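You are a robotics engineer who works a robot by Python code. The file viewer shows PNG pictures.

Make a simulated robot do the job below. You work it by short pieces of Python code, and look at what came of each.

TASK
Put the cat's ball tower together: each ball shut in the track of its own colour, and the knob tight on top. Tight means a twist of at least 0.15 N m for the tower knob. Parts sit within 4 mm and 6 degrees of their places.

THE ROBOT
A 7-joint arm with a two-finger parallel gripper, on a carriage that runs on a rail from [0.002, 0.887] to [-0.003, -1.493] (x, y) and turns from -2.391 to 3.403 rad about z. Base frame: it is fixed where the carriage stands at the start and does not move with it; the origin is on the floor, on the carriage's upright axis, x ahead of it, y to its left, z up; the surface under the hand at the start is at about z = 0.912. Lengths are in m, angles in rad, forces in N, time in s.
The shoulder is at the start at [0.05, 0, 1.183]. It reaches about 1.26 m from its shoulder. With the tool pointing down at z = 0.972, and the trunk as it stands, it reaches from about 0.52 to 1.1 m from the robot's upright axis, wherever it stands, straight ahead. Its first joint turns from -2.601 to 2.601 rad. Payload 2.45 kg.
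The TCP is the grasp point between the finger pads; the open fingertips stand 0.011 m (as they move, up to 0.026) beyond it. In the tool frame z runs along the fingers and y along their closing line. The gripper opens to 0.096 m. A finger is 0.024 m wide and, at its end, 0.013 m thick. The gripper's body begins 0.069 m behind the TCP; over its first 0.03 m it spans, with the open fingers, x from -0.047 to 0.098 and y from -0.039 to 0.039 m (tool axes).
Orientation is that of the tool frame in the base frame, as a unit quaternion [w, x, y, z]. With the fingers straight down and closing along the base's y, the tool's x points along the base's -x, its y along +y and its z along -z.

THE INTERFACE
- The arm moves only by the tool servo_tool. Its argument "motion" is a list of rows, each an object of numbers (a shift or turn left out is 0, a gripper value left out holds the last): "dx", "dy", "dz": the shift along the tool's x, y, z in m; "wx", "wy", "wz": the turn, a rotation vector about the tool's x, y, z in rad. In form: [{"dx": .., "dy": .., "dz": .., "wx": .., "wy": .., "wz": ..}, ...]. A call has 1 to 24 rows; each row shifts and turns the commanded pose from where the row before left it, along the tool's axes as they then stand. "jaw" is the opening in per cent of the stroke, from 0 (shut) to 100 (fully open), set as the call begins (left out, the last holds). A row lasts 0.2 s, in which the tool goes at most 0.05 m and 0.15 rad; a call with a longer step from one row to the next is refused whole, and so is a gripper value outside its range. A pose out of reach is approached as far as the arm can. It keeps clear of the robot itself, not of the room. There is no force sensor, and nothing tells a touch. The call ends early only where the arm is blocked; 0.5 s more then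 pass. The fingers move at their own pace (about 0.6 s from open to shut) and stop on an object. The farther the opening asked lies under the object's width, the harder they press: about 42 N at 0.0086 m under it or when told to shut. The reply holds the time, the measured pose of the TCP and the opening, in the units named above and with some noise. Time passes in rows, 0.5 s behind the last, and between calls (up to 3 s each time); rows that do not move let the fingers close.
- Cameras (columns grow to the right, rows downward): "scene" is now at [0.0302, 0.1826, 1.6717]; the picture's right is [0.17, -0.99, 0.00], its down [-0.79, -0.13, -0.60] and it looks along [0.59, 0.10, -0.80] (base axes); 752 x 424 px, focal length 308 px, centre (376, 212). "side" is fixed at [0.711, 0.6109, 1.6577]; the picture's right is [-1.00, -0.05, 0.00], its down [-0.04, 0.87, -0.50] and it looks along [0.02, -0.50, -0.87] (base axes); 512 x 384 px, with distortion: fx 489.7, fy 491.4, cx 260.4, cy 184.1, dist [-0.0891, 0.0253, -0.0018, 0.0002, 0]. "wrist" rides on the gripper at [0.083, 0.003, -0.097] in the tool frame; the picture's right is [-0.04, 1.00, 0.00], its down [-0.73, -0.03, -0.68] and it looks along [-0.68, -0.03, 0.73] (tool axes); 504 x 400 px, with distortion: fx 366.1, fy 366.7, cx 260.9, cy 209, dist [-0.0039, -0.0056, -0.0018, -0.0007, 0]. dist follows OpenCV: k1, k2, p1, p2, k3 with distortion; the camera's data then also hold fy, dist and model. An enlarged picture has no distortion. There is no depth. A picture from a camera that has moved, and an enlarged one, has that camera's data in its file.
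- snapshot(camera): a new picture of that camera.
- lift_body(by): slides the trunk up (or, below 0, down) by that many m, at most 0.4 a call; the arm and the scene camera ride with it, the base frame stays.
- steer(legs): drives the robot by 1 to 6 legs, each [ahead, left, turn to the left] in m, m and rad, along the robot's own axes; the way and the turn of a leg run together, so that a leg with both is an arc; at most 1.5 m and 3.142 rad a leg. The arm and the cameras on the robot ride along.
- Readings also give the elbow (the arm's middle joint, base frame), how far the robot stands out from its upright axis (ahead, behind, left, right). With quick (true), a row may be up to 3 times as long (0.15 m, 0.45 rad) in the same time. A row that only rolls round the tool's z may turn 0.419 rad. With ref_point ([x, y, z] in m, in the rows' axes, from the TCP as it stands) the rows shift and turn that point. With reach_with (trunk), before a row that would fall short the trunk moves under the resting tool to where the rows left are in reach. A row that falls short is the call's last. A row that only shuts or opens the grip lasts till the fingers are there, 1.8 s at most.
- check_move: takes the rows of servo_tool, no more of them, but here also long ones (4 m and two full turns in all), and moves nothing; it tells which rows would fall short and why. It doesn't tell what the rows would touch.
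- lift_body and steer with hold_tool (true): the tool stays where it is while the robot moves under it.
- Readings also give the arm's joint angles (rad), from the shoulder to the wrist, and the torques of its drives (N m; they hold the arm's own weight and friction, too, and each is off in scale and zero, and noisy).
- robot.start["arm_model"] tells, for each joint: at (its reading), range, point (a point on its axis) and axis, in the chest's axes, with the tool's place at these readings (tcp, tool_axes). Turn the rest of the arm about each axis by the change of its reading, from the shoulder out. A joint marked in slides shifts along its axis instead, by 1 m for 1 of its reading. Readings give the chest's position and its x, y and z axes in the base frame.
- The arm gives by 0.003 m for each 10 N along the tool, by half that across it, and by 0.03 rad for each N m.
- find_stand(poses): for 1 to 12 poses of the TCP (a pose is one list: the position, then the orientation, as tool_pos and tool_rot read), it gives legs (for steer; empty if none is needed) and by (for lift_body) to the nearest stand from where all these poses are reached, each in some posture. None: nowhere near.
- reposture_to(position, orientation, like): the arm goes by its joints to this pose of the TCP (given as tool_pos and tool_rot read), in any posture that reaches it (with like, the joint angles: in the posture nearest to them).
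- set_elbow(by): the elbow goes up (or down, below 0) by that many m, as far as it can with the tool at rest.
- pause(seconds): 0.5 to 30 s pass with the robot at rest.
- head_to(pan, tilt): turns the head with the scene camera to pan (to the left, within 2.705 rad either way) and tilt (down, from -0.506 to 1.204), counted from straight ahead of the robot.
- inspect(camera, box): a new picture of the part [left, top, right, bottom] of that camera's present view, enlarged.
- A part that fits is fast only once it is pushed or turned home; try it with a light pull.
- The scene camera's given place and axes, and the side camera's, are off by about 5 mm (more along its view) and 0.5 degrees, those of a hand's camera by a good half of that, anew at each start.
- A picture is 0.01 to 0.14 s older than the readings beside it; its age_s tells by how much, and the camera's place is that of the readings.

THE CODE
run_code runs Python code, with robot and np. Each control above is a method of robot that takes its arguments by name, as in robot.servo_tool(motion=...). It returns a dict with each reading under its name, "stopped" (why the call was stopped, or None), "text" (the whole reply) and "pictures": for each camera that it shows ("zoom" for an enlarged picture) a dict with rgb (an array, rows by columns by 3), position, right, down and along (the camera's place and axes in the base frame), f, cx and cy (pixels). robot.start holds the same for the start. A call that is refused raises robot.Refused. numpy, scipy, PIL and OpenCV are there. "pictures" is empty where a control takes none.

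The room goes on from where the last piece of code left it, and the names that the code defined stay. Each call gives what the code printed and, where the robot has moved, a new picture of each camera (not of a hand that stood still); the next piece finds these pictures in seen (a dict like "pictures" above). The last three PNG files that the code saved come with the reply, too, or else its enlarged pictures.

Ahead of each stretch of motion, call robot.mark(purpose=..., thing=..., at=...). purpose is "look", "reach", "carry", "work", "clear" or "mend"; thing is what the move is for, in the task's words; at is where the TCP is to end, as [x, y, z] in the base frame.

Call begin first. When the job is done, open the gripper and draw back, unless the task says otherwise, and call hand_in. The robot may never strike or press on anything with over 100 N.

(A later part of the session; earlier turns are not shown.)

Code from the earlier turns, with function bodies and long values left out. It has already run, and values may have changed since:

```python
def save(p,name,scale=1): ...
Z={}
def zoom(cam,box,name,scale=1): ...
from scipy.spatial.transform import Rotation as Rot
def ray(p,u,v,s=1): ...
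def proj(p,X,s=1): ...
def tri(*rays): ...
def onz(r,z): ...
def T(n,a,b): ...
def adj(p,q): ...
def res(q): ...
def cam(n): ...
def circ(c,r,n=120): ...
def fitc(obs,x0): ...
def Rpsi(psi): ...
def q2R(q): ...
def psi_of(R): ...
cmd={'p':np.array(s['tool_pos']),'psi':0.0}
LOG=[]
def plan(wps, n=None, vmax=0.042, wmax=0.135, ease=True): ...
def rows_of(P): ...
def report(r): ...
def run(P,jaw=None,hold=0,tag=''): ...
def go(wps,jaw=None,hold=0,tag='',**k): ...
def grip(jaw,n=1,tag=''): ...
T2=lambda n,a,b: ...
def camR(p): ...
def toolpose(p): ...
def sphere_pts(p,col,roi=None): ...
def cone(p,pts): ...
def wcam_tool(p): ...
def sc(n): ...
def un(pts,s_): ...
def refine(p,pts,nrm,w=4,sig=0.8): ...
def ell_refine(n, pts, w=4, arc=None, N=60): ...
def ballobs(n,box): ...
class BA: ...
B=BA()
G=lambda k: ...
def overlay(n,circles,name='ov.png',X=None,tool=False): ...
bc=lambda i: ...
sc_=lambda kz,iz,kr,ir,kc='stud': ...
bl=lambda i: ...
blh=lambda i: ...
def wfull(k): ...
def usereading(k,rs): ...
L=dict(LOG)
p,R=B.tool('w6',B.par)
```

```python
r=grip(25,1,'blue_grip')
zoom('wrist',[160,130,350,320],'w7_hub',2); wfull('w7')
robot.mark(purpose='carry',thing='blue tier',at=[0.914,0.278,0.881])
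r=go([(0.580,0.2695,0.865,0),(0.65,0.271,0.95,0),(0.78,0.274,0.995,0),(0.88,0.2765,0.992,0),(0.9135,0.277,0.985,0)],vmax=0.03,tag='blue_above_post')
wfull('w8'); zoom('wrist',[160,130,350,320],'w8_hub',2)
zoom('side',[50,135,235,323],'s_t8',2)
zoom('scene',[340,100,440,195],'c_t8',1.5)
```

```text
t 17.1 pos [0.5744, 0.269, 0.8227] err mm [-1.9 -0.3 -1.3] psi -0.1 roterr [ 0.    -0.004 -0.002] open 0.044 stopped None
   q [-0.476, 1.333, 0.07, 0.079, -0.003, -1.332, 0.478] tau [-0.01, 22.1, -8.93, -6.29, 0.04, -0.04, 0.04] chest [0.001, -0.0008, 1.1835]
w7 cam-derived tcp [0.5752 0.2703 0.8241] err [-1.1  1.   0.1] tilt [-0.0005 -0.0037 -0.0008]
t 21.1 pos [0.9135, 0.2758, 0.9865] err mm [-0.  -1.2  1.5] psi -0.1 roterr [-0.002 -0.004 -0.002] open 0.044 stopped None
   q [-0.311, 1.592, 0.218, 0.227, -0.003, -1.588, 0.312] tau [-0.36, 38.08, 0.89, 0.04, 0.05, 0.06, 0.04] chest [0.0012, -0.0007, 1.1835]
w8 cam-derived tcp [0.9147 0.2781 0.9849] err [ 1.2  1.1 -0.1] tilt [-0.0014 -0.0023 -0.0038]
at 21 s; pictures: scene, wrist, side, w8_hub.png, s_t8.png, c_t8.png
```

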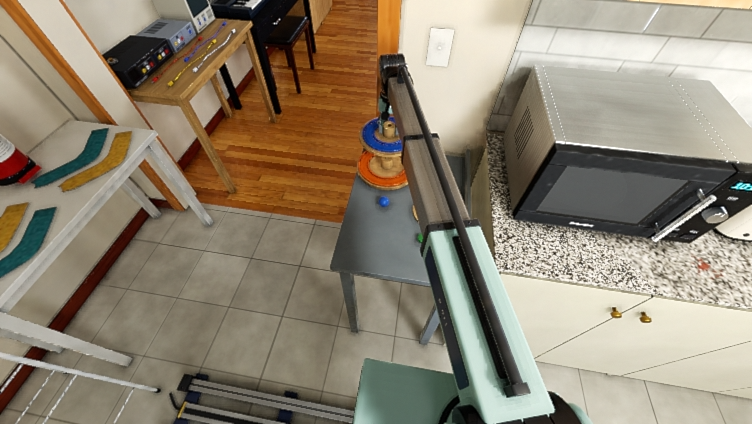

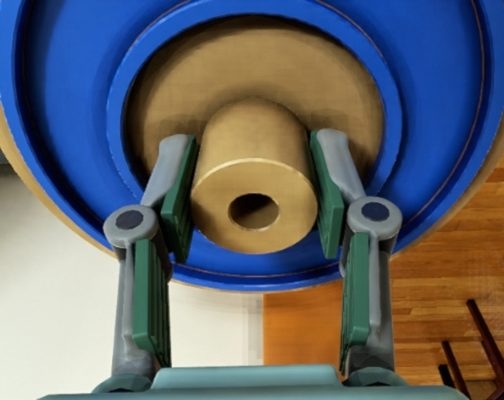

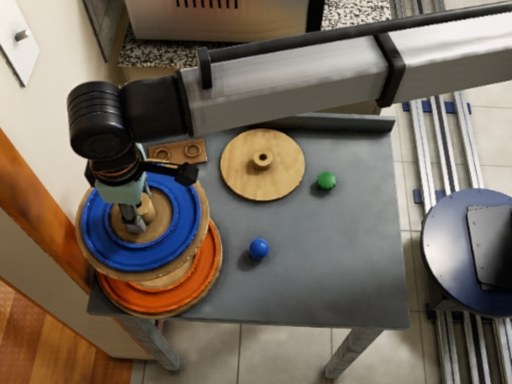

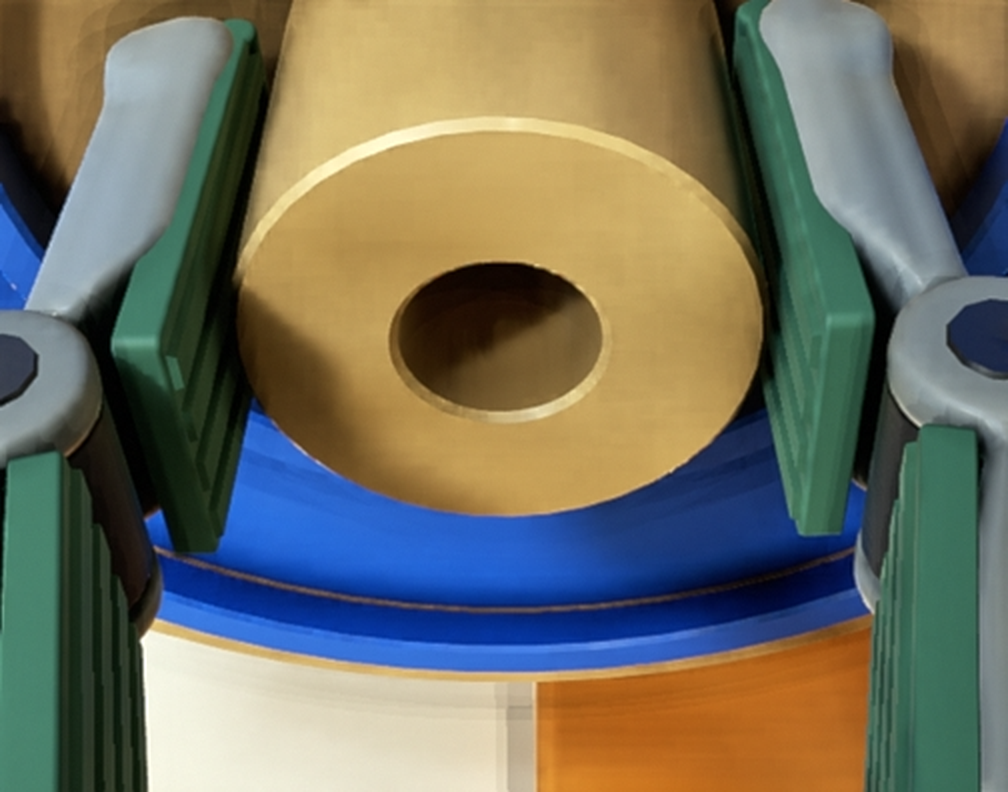

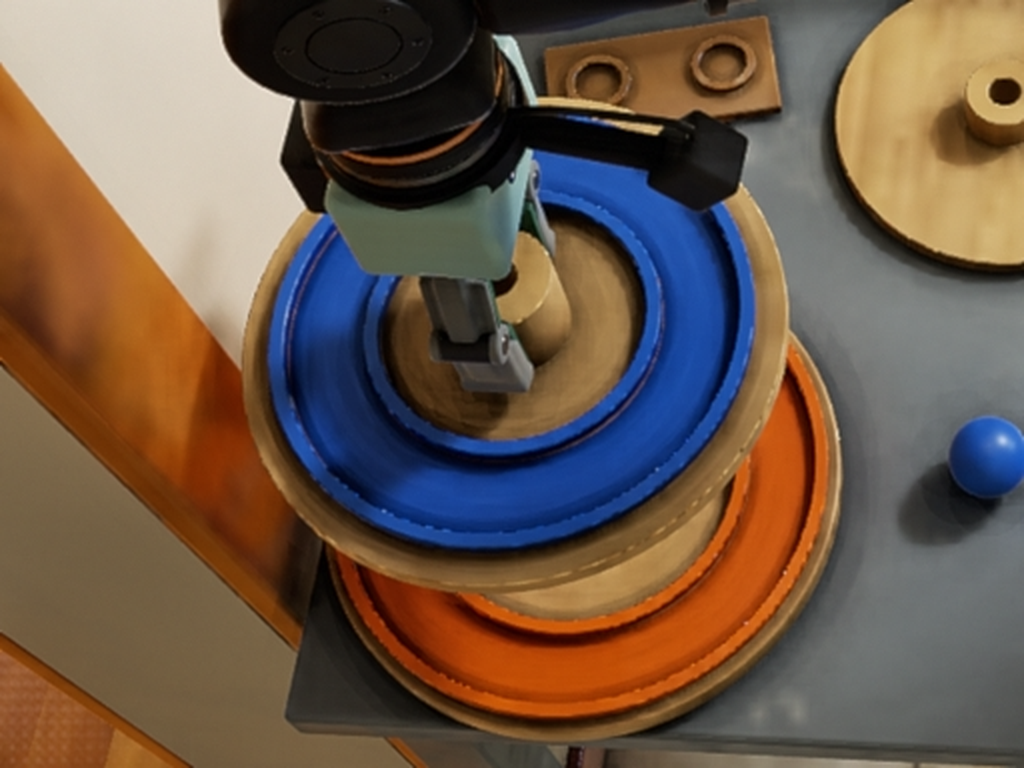

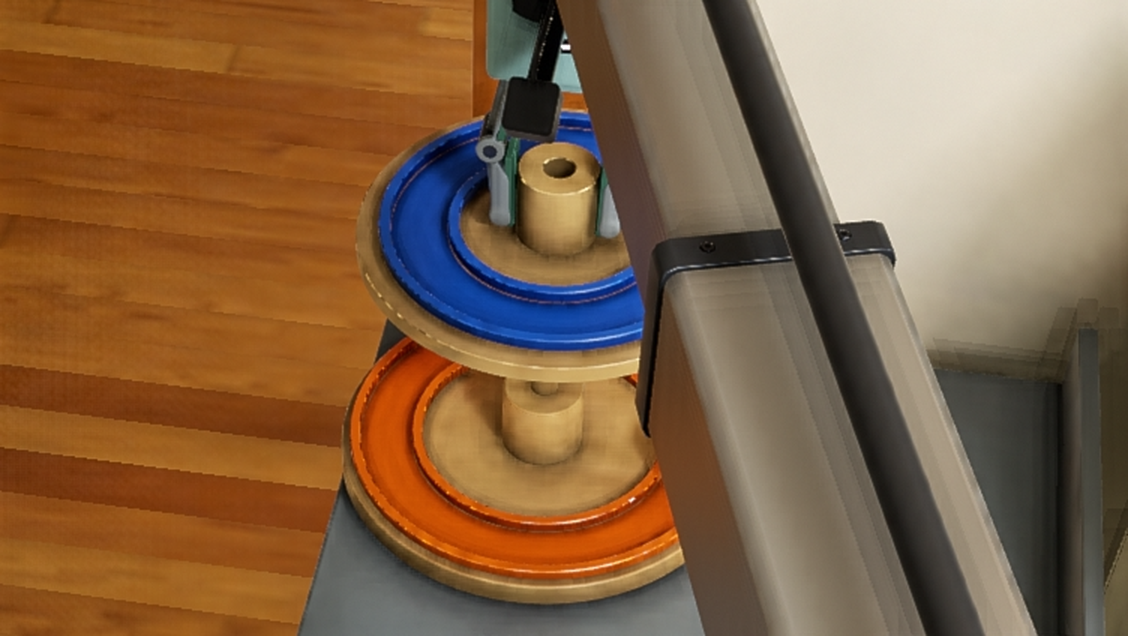

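```python
zoom('scene',[365,112,410,172],'c_t8b',1.5)
zoom('scene',[374,116,404,140],'c_t8c',1.5)
L=dict(LOG); usereading('w7',[L['blue_grip'],L['at_blue']]); usereading('w8',[L['blue_above_post']])
B.add('bt',[.9137,.278,.99])
tl=lambda i:(lambda X:(X['bt']-[0,0,X['bh'][2]-X['bw'][0]],X['bw'][i])); th=lambda i:(lambda X:(X['bt'],X['bw'][i]))
def auto(n,fn,w=3,N=72,keep=None,tool=False):
    c,r_=fn(B.par); cm=B.wt(n,B.par) if tool else B.cam(n); A=circ(c,r_,N+1)[:-1]; a=proj(cm,A); t=np.roll(a,-1,0)-np.roll(a,1,0); t/=np.linalg.norm(t,axis=1)[:,None]
    m=np.ones(N,bool) if keep is None else np.array([keep(*((x+.5)*sc(n)-.5)) for x in a])
    return refine(Z[n],a[m],np.c_[t[:,1],-t[:,0]][m],w)
overlay('s_t8',[tl(i)(B.par) for i in (1,3,4)]+[th(i)(B.par) for i in (5,6)]+[bc(i)(B.par) for i in (1,2)],'ov1.png')
overlay('c_t8b',[tl(i)(B.par) for i in (1,3,4)]+[th(i)(B.par) for i in (5,6)]+[sc_('hub',0,'hub',2)(B.par),sc_('hub',3,'hub',2)(B.par)],'ov2.png')
overlay('c_t8c',[th(i)(B.par) for i in (5,6)],'ov3.png')
```

```text
at 21 s; pictures: ov1.png, ov2.png, ov3.png
```

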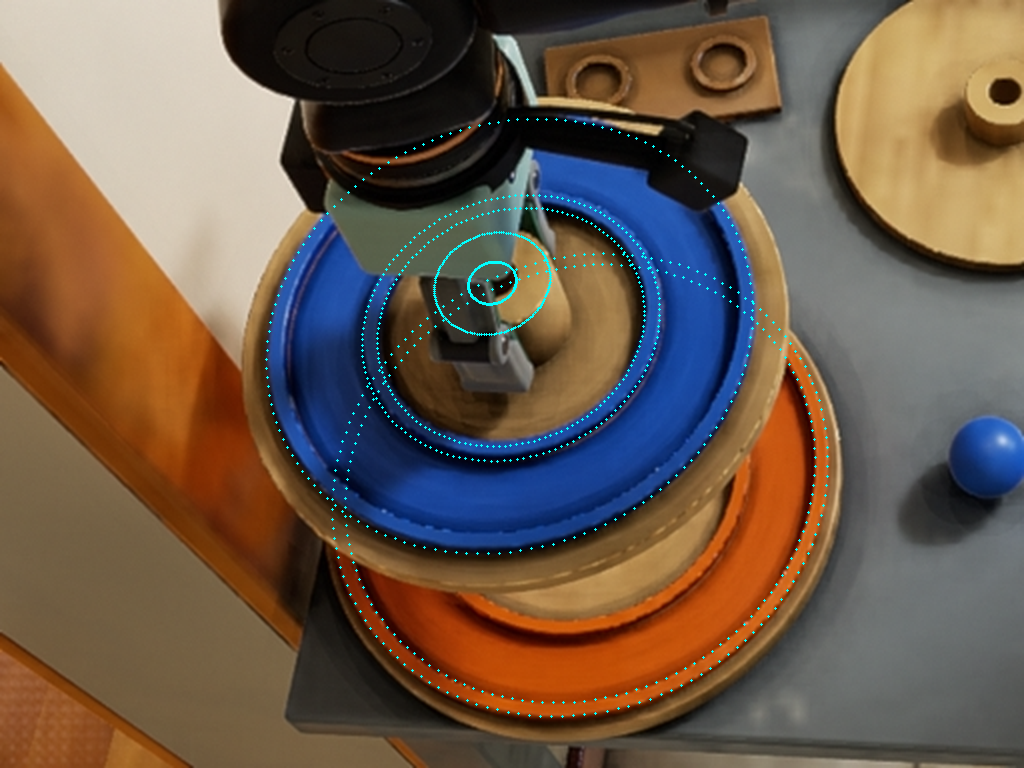

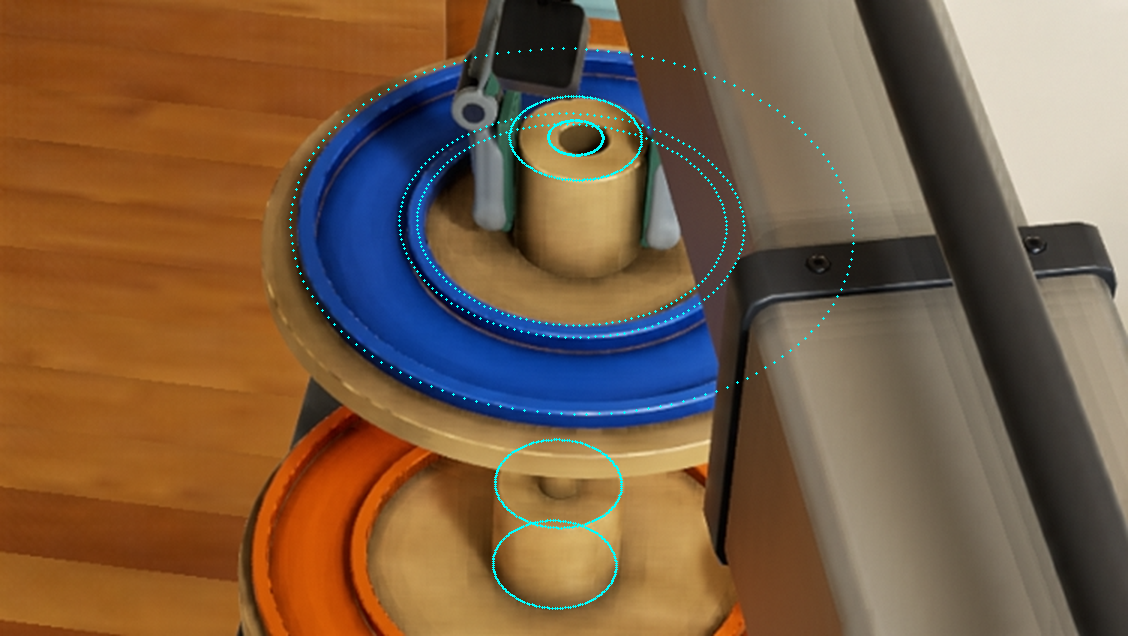

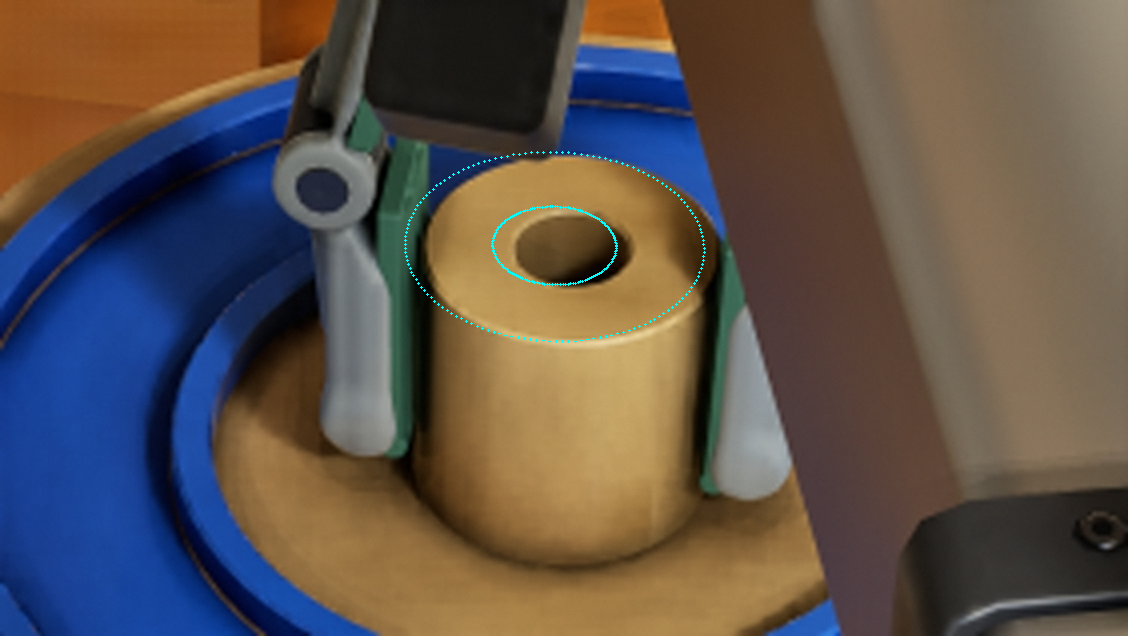

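```python
for n in ('c_base','c_base2','c_t8b'): print(n,Z[n]['position'],Z[n]['along'],Z[n]['right'])
B.circle('c_t8c',th(6),[(511,248),(635,250),(572,209),(574,288)],1.5)
B.circle('c_t8c',th(5),[(426,250),(572,156),(576,344),(470,317),(680,316)],2)
B.circle('c_t8b',tl(1),[(297,230),(580,414),(400,359)],1.5)
B.circle('c_t8b',tl(4),[(426,228),(580,324)],1.5)
B.circle('s_t8',tl(1),[(269,365),(753,310),(480,549),(345,505),(675,477)],1)
B.circle('s_t8',tl(4),[(383,342),(646,315),(500,439),(560,207)],1)
B.circle('w8_hub',th(6),[(390,340),(612,340),(502,260),(503,422),(424,283),(578,283),(424,398),(580,398)],1.5)
B.circle('w8_hub',th(5),[(237,318),(765,318),(500,120),(505,517)],2)
B.circle('c_t8b',sc_('hub',3,'hub',2),[(556,608),(497,570),(617,570)],1.5)
B.circle('c_t8b',sc_('hub',0,'hub',2),[(495,485),(622,485),(560,527)],1.5)
B.solve()
p,R=B.tool('w8',B.par); print('hub in tool',R.T@(B.par['bt']-p),p,'hole - stud',B.par['bt']-B.par['stud'])
```

```text
c_base [0.0302 0.1826 1.6717] [ 0.5931  0.0993 -0.799 ] [ 0.1651 -0.9863  0.    ]
c_base2 [0.0302 0.1826 1.6717] [ 0.5931  0.0993 -0.799 ] [ 0.1651 -0.9863  0.    ]
c_t8b [0.0305 0.1827 1.6716] [ 0.5929  0.0992 -0.7991] [ 0.1652 -0.9863  0.0001]
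side [ 0.0005  0.0016 -0.0022  0.0004  0.0042 -0.0042] +- [2.6 2.1 2.4 2.3 2.5 2.1]
scene [-0.0024  0.0005  0.002  -0.0087  0.0032 -0.0028] +- [2.4 2.6 2.9 2.3 2.3 1.9]
wrist [ 0.0012  0.0025  0.0003 -0.0052  0.0074  0.0003] +- [0.7 0.4 1.5 2.2 2.7 2.3]
rb [0.019] +- [0.1]
dw1 [ 0.0003 -0.0001 -0.0005 -0.0004  0.0001 -0.0003] +- [0.5 0.5 0.6 1.5 1.4 1.4]
dw2 [ 0.0003  0.0001 -0.0001  0.     -0.      0.    ] +- [0.5 0.5 0.6 1.5 1.5 1.5]
ob [0.8808 0.0972 0.7976] +- [0.5 0.6 1.6]
bb [0.7258 0.2617 0.7974] +- [0.7 0.5 1.7]
stud [0.9141 0.2785 0.9293] +- [0.5 0.5 1.6]
stud0 [0.8907 0.2595 0.9285] +- [0.8 0.6 1.8]
bh [0.5762 0.2705 0.829 ] +- [0.7 0.5 1.6]
lh [0.7263 0.0664 0.8101] +- [0.7 0.7 1.8]
kn [0.5947 0.1069 0.7985] +- [0.7 0.7 1.7]
r1 [0.9396 0.0582 0.7919] +- [0.7 0.9 1.9]
r2 [0.8755 0.043  0.7915] +- [0.7 0.8 1.9]
pad [ 0.0118  0.0312  0.0226 -0.0197] +- [0.2 0.3 1.6 1.5]
dw3 [-0. -0. -0.  0. -0. -0.] +- [0.6 0.6 0.6 1.5 1.5 1.5]
obt [0.0023 0.0131] +- [0.7 1.6]
ow [0.801  0.1142 0.1082 0.0772 0.0706] +- [1.7 0.4 0.4 0.5 0.4]
dw4 [ 0.0002  0.0004  0.0008  0.0006 -0.0002 -0.0001] +- [0.4 0.5 0.6 1.5 1.4 1.5]
dw5 [-0.0002  0.0002  0.0004 -0.0005 -0.0005  0.0007] +- [0.6 0.5 0.6 1.5 1.5 1.5]
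hub [0.8358 0.0229 0.0233 0.7944 0.0079] +- [1.6 0.2 0.3 1.7 0.3]
bw [0.7946 0.0952 0.0887 0.0583 0.0523 0.0218 0.009 ] +- [1.6 0.3 1.  0.4 0.2 0.1 0.1]
dw6 [ 0.0001  0.0002 -0.0003  0.      0.0005  0.    ] +- [0.6 0.5 0.6 1.5 1.5 1.5]
dw7 [0. 0. 0. 0. 0. 0.] +- [0.6 0.6 0.6 1.5 1.5 1.5]
dw8 [-0.0009 -0.0011 -0.0005  0.      0.0001 -0.    ] +- [0.7 0.6 0.7 1.5 1.5 1.5]
bt [0.9139 0.2759 0.9903] +- [0.7 0.6 1.6]
[('pt w2_L', np.float64(2.7)), ('pt w2_L', np.float64(2.8)), ('pt w2_R', np.float64(3.9)), ('pt w2_R', np.float64(3.1)), ('pt w2_R', np.float64(3.9)), ('pt w2_R', np.float64(2.7)), ('circ w5_hub', np.float64(4.6)), ('circ w5_hub', np.float64(2.2)), ('circ w5', np.float64(4.5)), ('circ c_t8b', np.float64(3.5))]
hub in tool [-0.0008  0.0001 -0.005 ] [0.9132 0.2759 0.9852] hole - stud [-0.0002 -0.0026  0.061 ]
at 21 s; pictures: none, as the robot has not moved
```

```python
r=go([(0.9137,0.2793,0.979,0),(0.9137,0.2793,0.968,0)],n=3,tag='blue_on_stud')
wfull('w9'); usereading('w9',[r])
zoom('side',[50,135,235,323],'s_t9',2); zoom('scene',[365,112,410,172],'c_t9b',1.5); zoom('scene',[374,120,404,144],'c_t9c',1.5)
B.par['bt9']=np.r_[B.par['stud'][:2],B.par['bt'][2]-0.017]
tlk=lambda k,i:(lambda X:(X[k]-[0,0,X['bh'][2]-X['bw'][0]],X['bw'][i])); thk=lambda k,i:(lambda X:(X[k],X['bw'][i]))
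overlay('s_t9',[tlk('bt9',i)(B.par) for i in (1,3,4)]+[thk('bt9',i)(B.par) for i in (5,6)]+[bc(i)(B.par) for i in (1,2)],'ov1.png')
overlay('c_t9c',[thk('bt9',i)(B.par) for i in (5,6)],'ov3.png'); B.par.pop('bt9')
```

```text
t 22.0 pos [0.9157, 0.28, 0.9702] err mm [2.  0.7 2.2] psi -0.1 roterr [-0.002 -0.004 -0.002] open 0.044 stopped None
   q [-0.314, 1.576, 0.22, 0.229, -0.003, -1.573, 0.316] tau [-0.02, 37.62, 0.36, -0.25, 0.1, 0.07, 0.0] chest [0.0014, -0.0007, 1.1835]
w9 cam-derived tcp [0.915  0.2812 0.9704] err [1.3 1.9 2.4] tilt [ 0.0007 -0.0028 -0.0035]
at 22 s; pictures: scene, wrist, side, c_t9c.png, ov1.png, ov3.png
```

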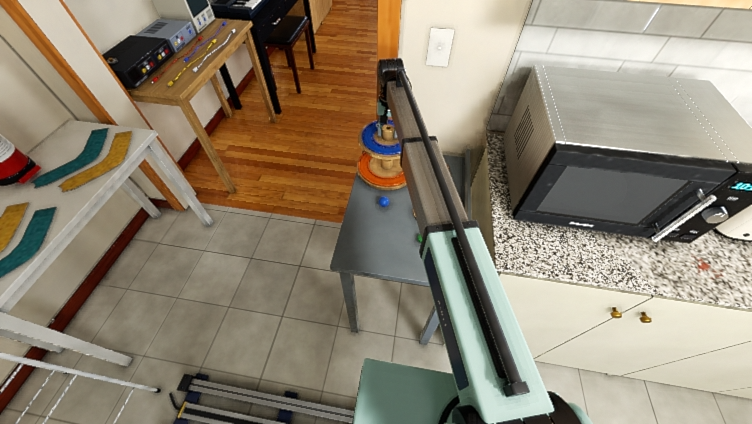

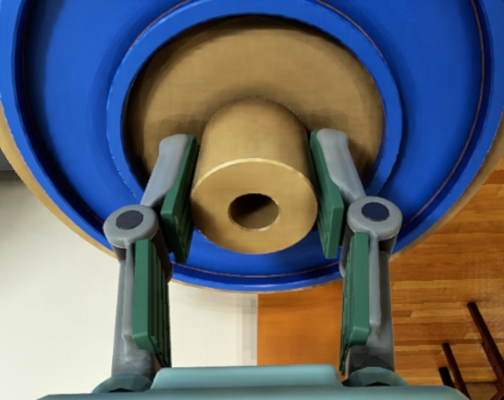

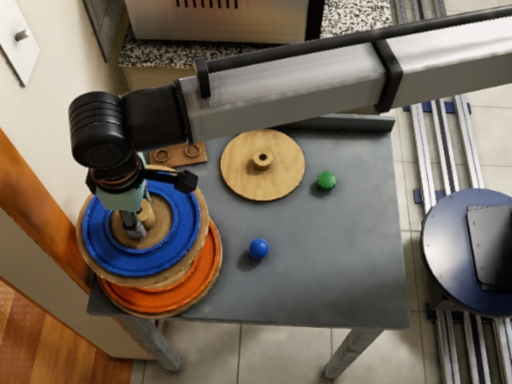

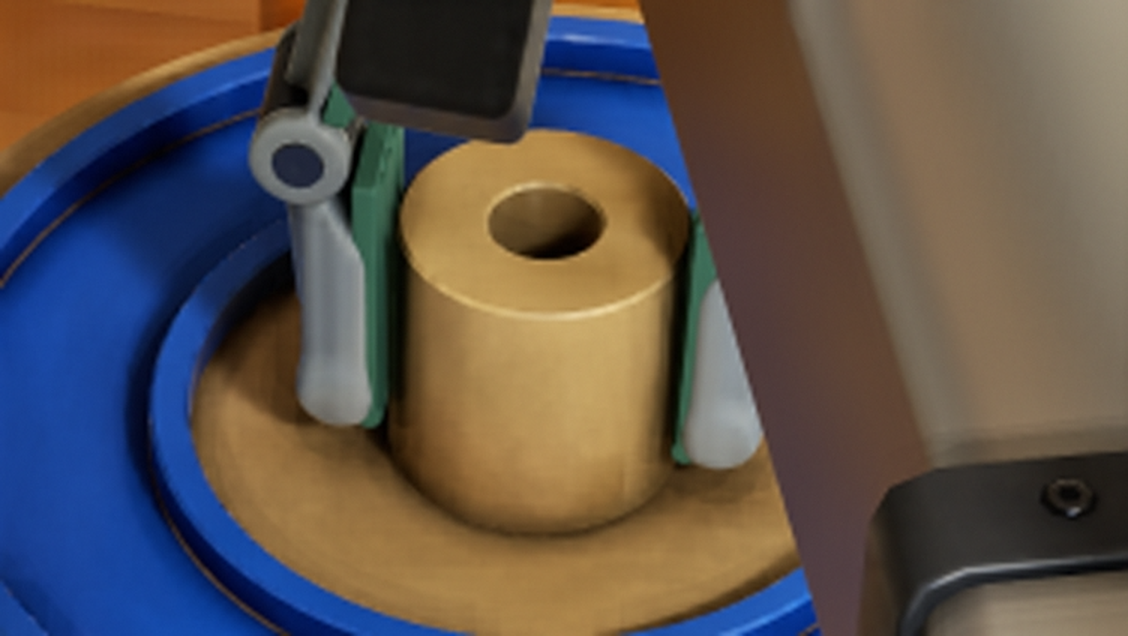

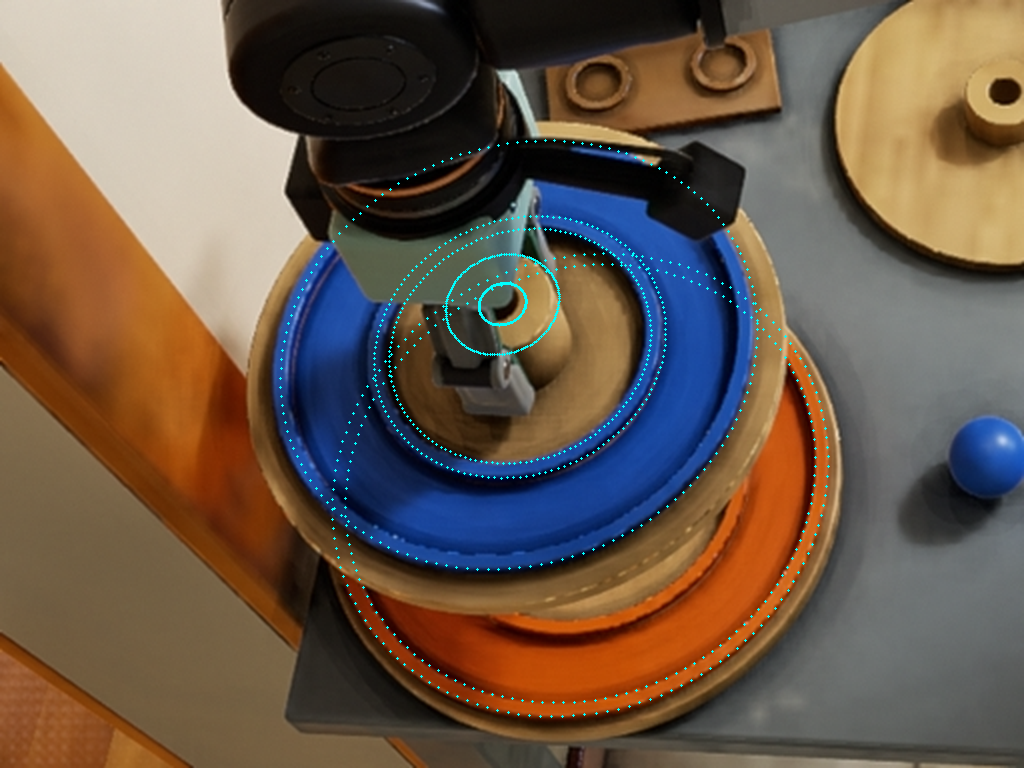

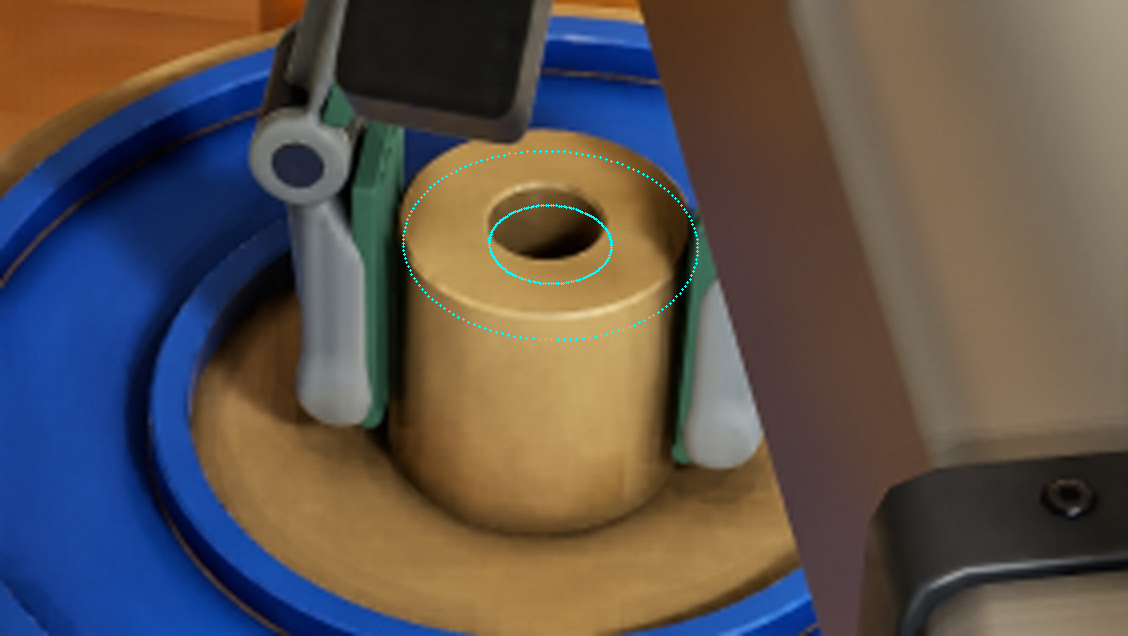

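```python
r=go([(0.9126,0.2788,0.963,0),(0.9126,0.2788,0.949,0)],n=4,tag='blue_enter')
print('j2 torque',r['joint torques'][1])
if r['joint torques'][1]>33 and r['tool_pos'][2]-cmd['p'][2]<0.0045 and not r['stopped']:
    r=go([(0.9126,0.2788,0.8795,0)],vmax=0.012,tag='blue_down')
wfull('w10'); usereading('w10',[r]); zoom('side',[70,150,235,323],'s_t10',2); zoom('scene',[350,120,420,195],'c_t10',1.5); zoom('wrist',[150,130,360,400],'w10_post',2)
```

```text
t 23.1 pos [0.9135, 0.279, 0.9494] err mm [0.9 0.2 0.4] psi -0.2 roterr [-0.006 -0.004 -0.004] open 0.044 stopped None
   q [-0.314, 1.552, 0.22, 0.227, -0.007, -1.55, 0.318] tau [-3.2, 36.66, -0.87, -1.24, 0.59, -0.05, 0.05] chest [0.0014, -0.0009, 1.1835]
j2 torque 36.66
t 24.9 pos [0.9128, 0.279, 0.8806] err mm [0.2 0.2 1.1] psi -0.2 roterr [-0.004 -0.006 -0.004] open 0.044 stopped None
   q [-0.314, 1.477, 0.222, 0.229, -0.005, -1.473, 0.318] tau [-2.72, 33.47, -4.98, -4.01, 0.62, -0.4, -0.04] chest [0.0012, -0.0009, 1.1835]
w10 cam-derived tcp [0.9138 0.2791 0.8809] err [1.2 0.3 1.4] tilt [ 0.0017 -0.005  -0.0036]
at 25 s; pictures: scene, wrist, side, s_t10.png, c_t10.png, w10_post.png
```

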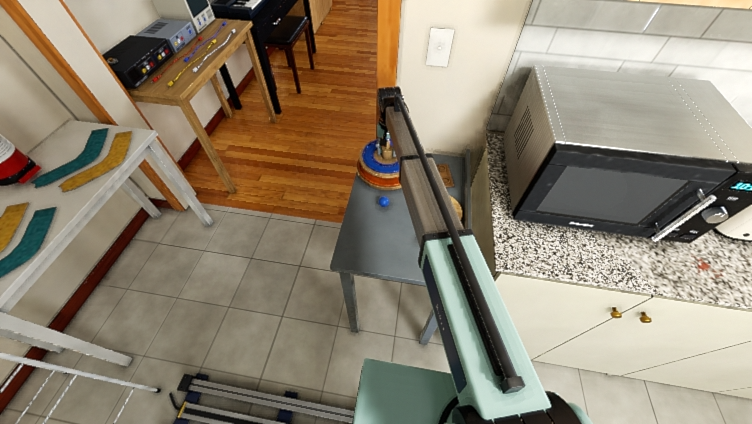

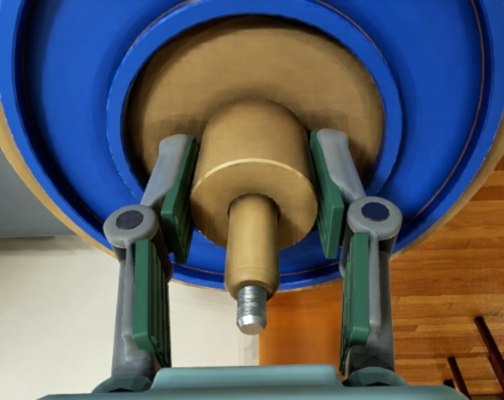

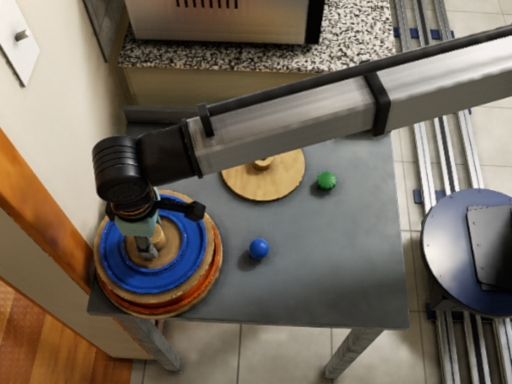

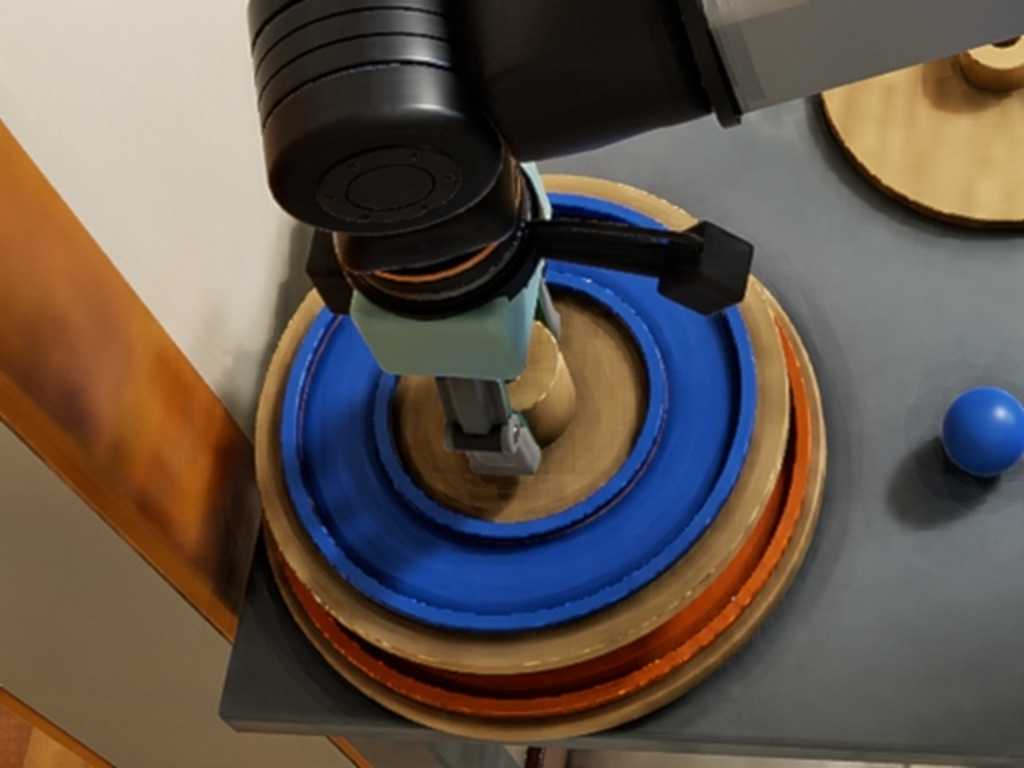

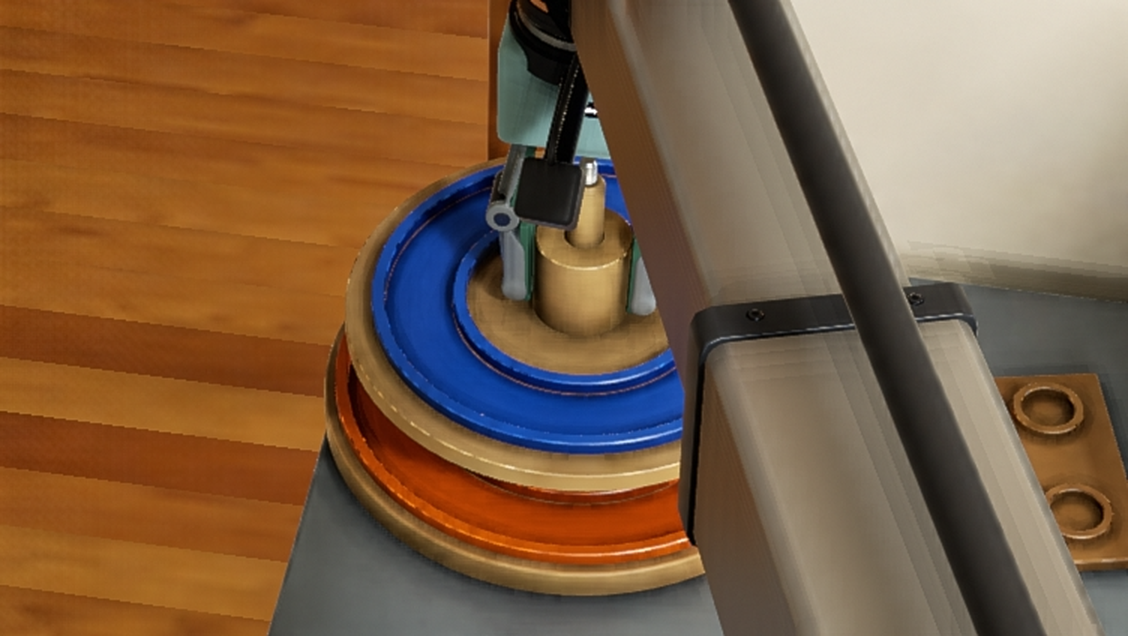

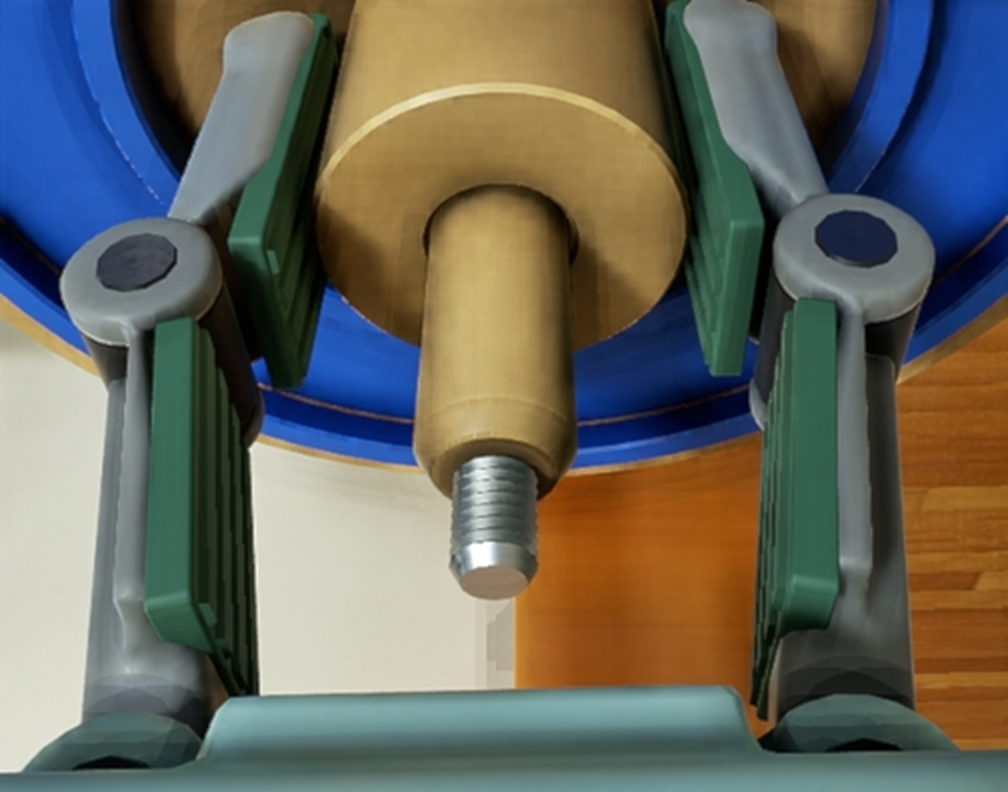

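```python
B.point('w10_post',G('stud'),(494,582),1.5)
B.circle('w10_post',thk('bt10',5),[(316,215),(688,215),(500,84),(360,319),(640,319)],2); B.add('bt10',[.914,.2785,.886])
B.circle('s_t10',tlk('bt10',1),[(281,440),(756,405),(500,631)],1)
B.circle('c_t10',tlk('bt10',1),[(372,300),(580,444)],1.5)
B.solve(show=False); print({k:B.par[k] for k in('stud','bt10','hub','bb','bh','wrist')})
robot.mark(purpose='clear',thing='blue tier',at=[0.86,0.277,0.90])
r=grip(66,1,'blue_release')
robot.mark(purpose='reach',thing='blue ball',at=[0.726,0.262,0.811])
r=go([(0.895,0.278,0.897,0),(0.84,0.2765,0.907,0),(0.765,0.266,0.892,0),(0.729,0.261,0.85,0),(0.7262,0.2605,0.8125,0)],vmax=0.028,tag='at_blueball')
wfull('w11'); usereading('w11',[r]); zoom('wrist',[160,100,360,290],'w11_ball',2)
```

```text
{'stud': array([0.9141, 0.2786, 0.9292]), 'bt10': array([0.9139, 0.279 , 0.8861]), 'hub': array([0.8357, 0.0229, 0.0233, 0.7943, 0.0079]), 'bb': array([0.7259, 0.2618, 0.7973]), 'bh': array([0.5763, 0.2706, 0.8289]), 'wrist': array([ 0.0011,  0.0024,  0.0003, -0.0055,  0.0075,  0.0001])}
t 25.5 pos [0.9116, 0.279, 0.8786] err mm [-1.   0.2 -0.9] psi -0.0 roterr [-0.004  0.004  0.   ] open 0.0637 stopped None
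   q [-0.314, 1.475, 0.222, 0.23, -0.003, -1.478, 0.318] tau [0.01, 34.02, -3.06, -2.36, 0.09, -0.14, 0.02] chest [0.001, -0.0008, 1.1835]
t 28.3 pos [0.7249, 0.2608, 0.8126] err mm [-1.3  0.3  0.1] psi -0.1 roterr [-0.006  0.004 -0.002] open 0.0637 stopped None
   q [-0.37, 1.361, 0.138, 0.145, -0.003, -1.367, 0.374] tau [0.08, 27.28, -7.93, -5.65, 0.1, 0.03, -0.02] chest [0.001, -0.0008, 1.1835]
w11 cam-derived tcp [0.7266 0.263  0.8131] err [0.4 2.5 0.6] tilt [-0.0023  0.0032 -0.0023]
at 28 s; pictures: scene, wrist, side, w11_ball.png
```

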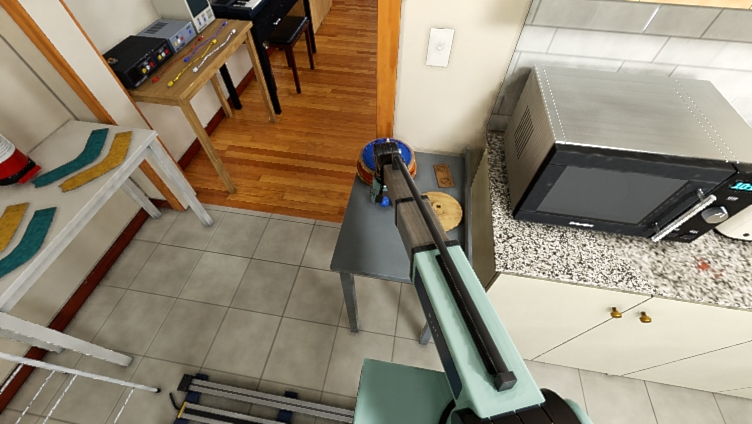

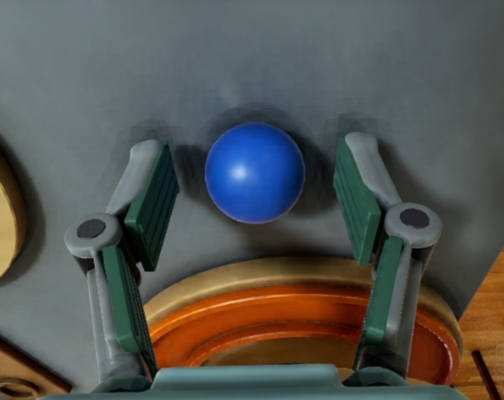

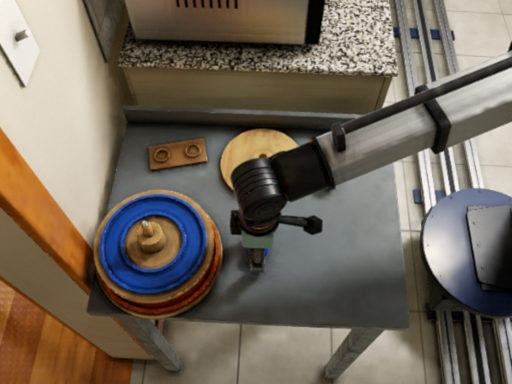

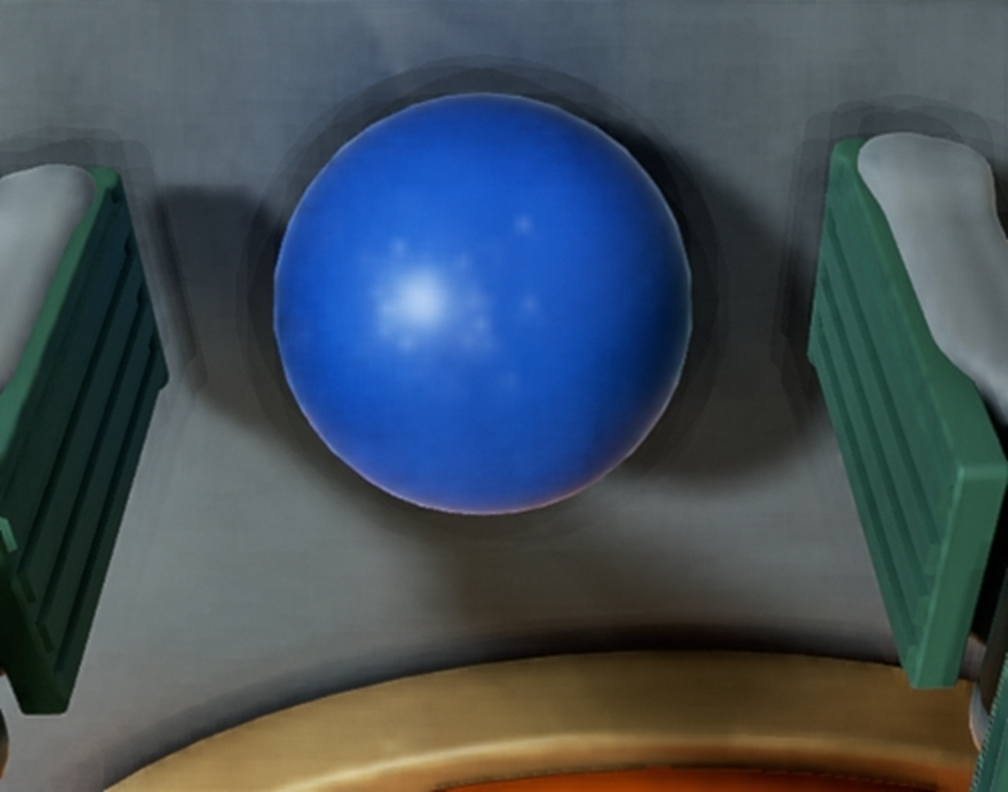

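```python
B.sphere('w11_ball',G('bb'),(274,93,692,515))
r=grip(31,1,'blueball_grip')
zoom('side',[85,175,235,323],'s_t11',2); zoom('wrist',[160,100,360,290],'w11_b2',2)
overlay('s_t11',[tlk('bt10',i)(B.par) for i in (1,2,3,4)]+[thk('bt10',i)(B.par) for i in (5,6)]+[bc(1)(B.par),(B.par['stud'],.003)],'ov1.png')
```

```text
t 29.5 pos [0.7248, 0.2607, 0.8128] err mm [-1.4  0.2  0.3] psi -0.1 roterr [-0.004  0.004 -0.002] open 0.0373 stopped None
   q [-0.37, 1.363, 0.138, 0.145, -0.003, -1.367, 0.374] tau [-0.22, 27.39, -8.22, -5.54, 0.09, -0.03, 0.01] chest [0.001, -0.0008, 1.1835]
at 30 s; pictures: scene, wrist, side, s_t11.png, w11_b2.png, ov1.png
```

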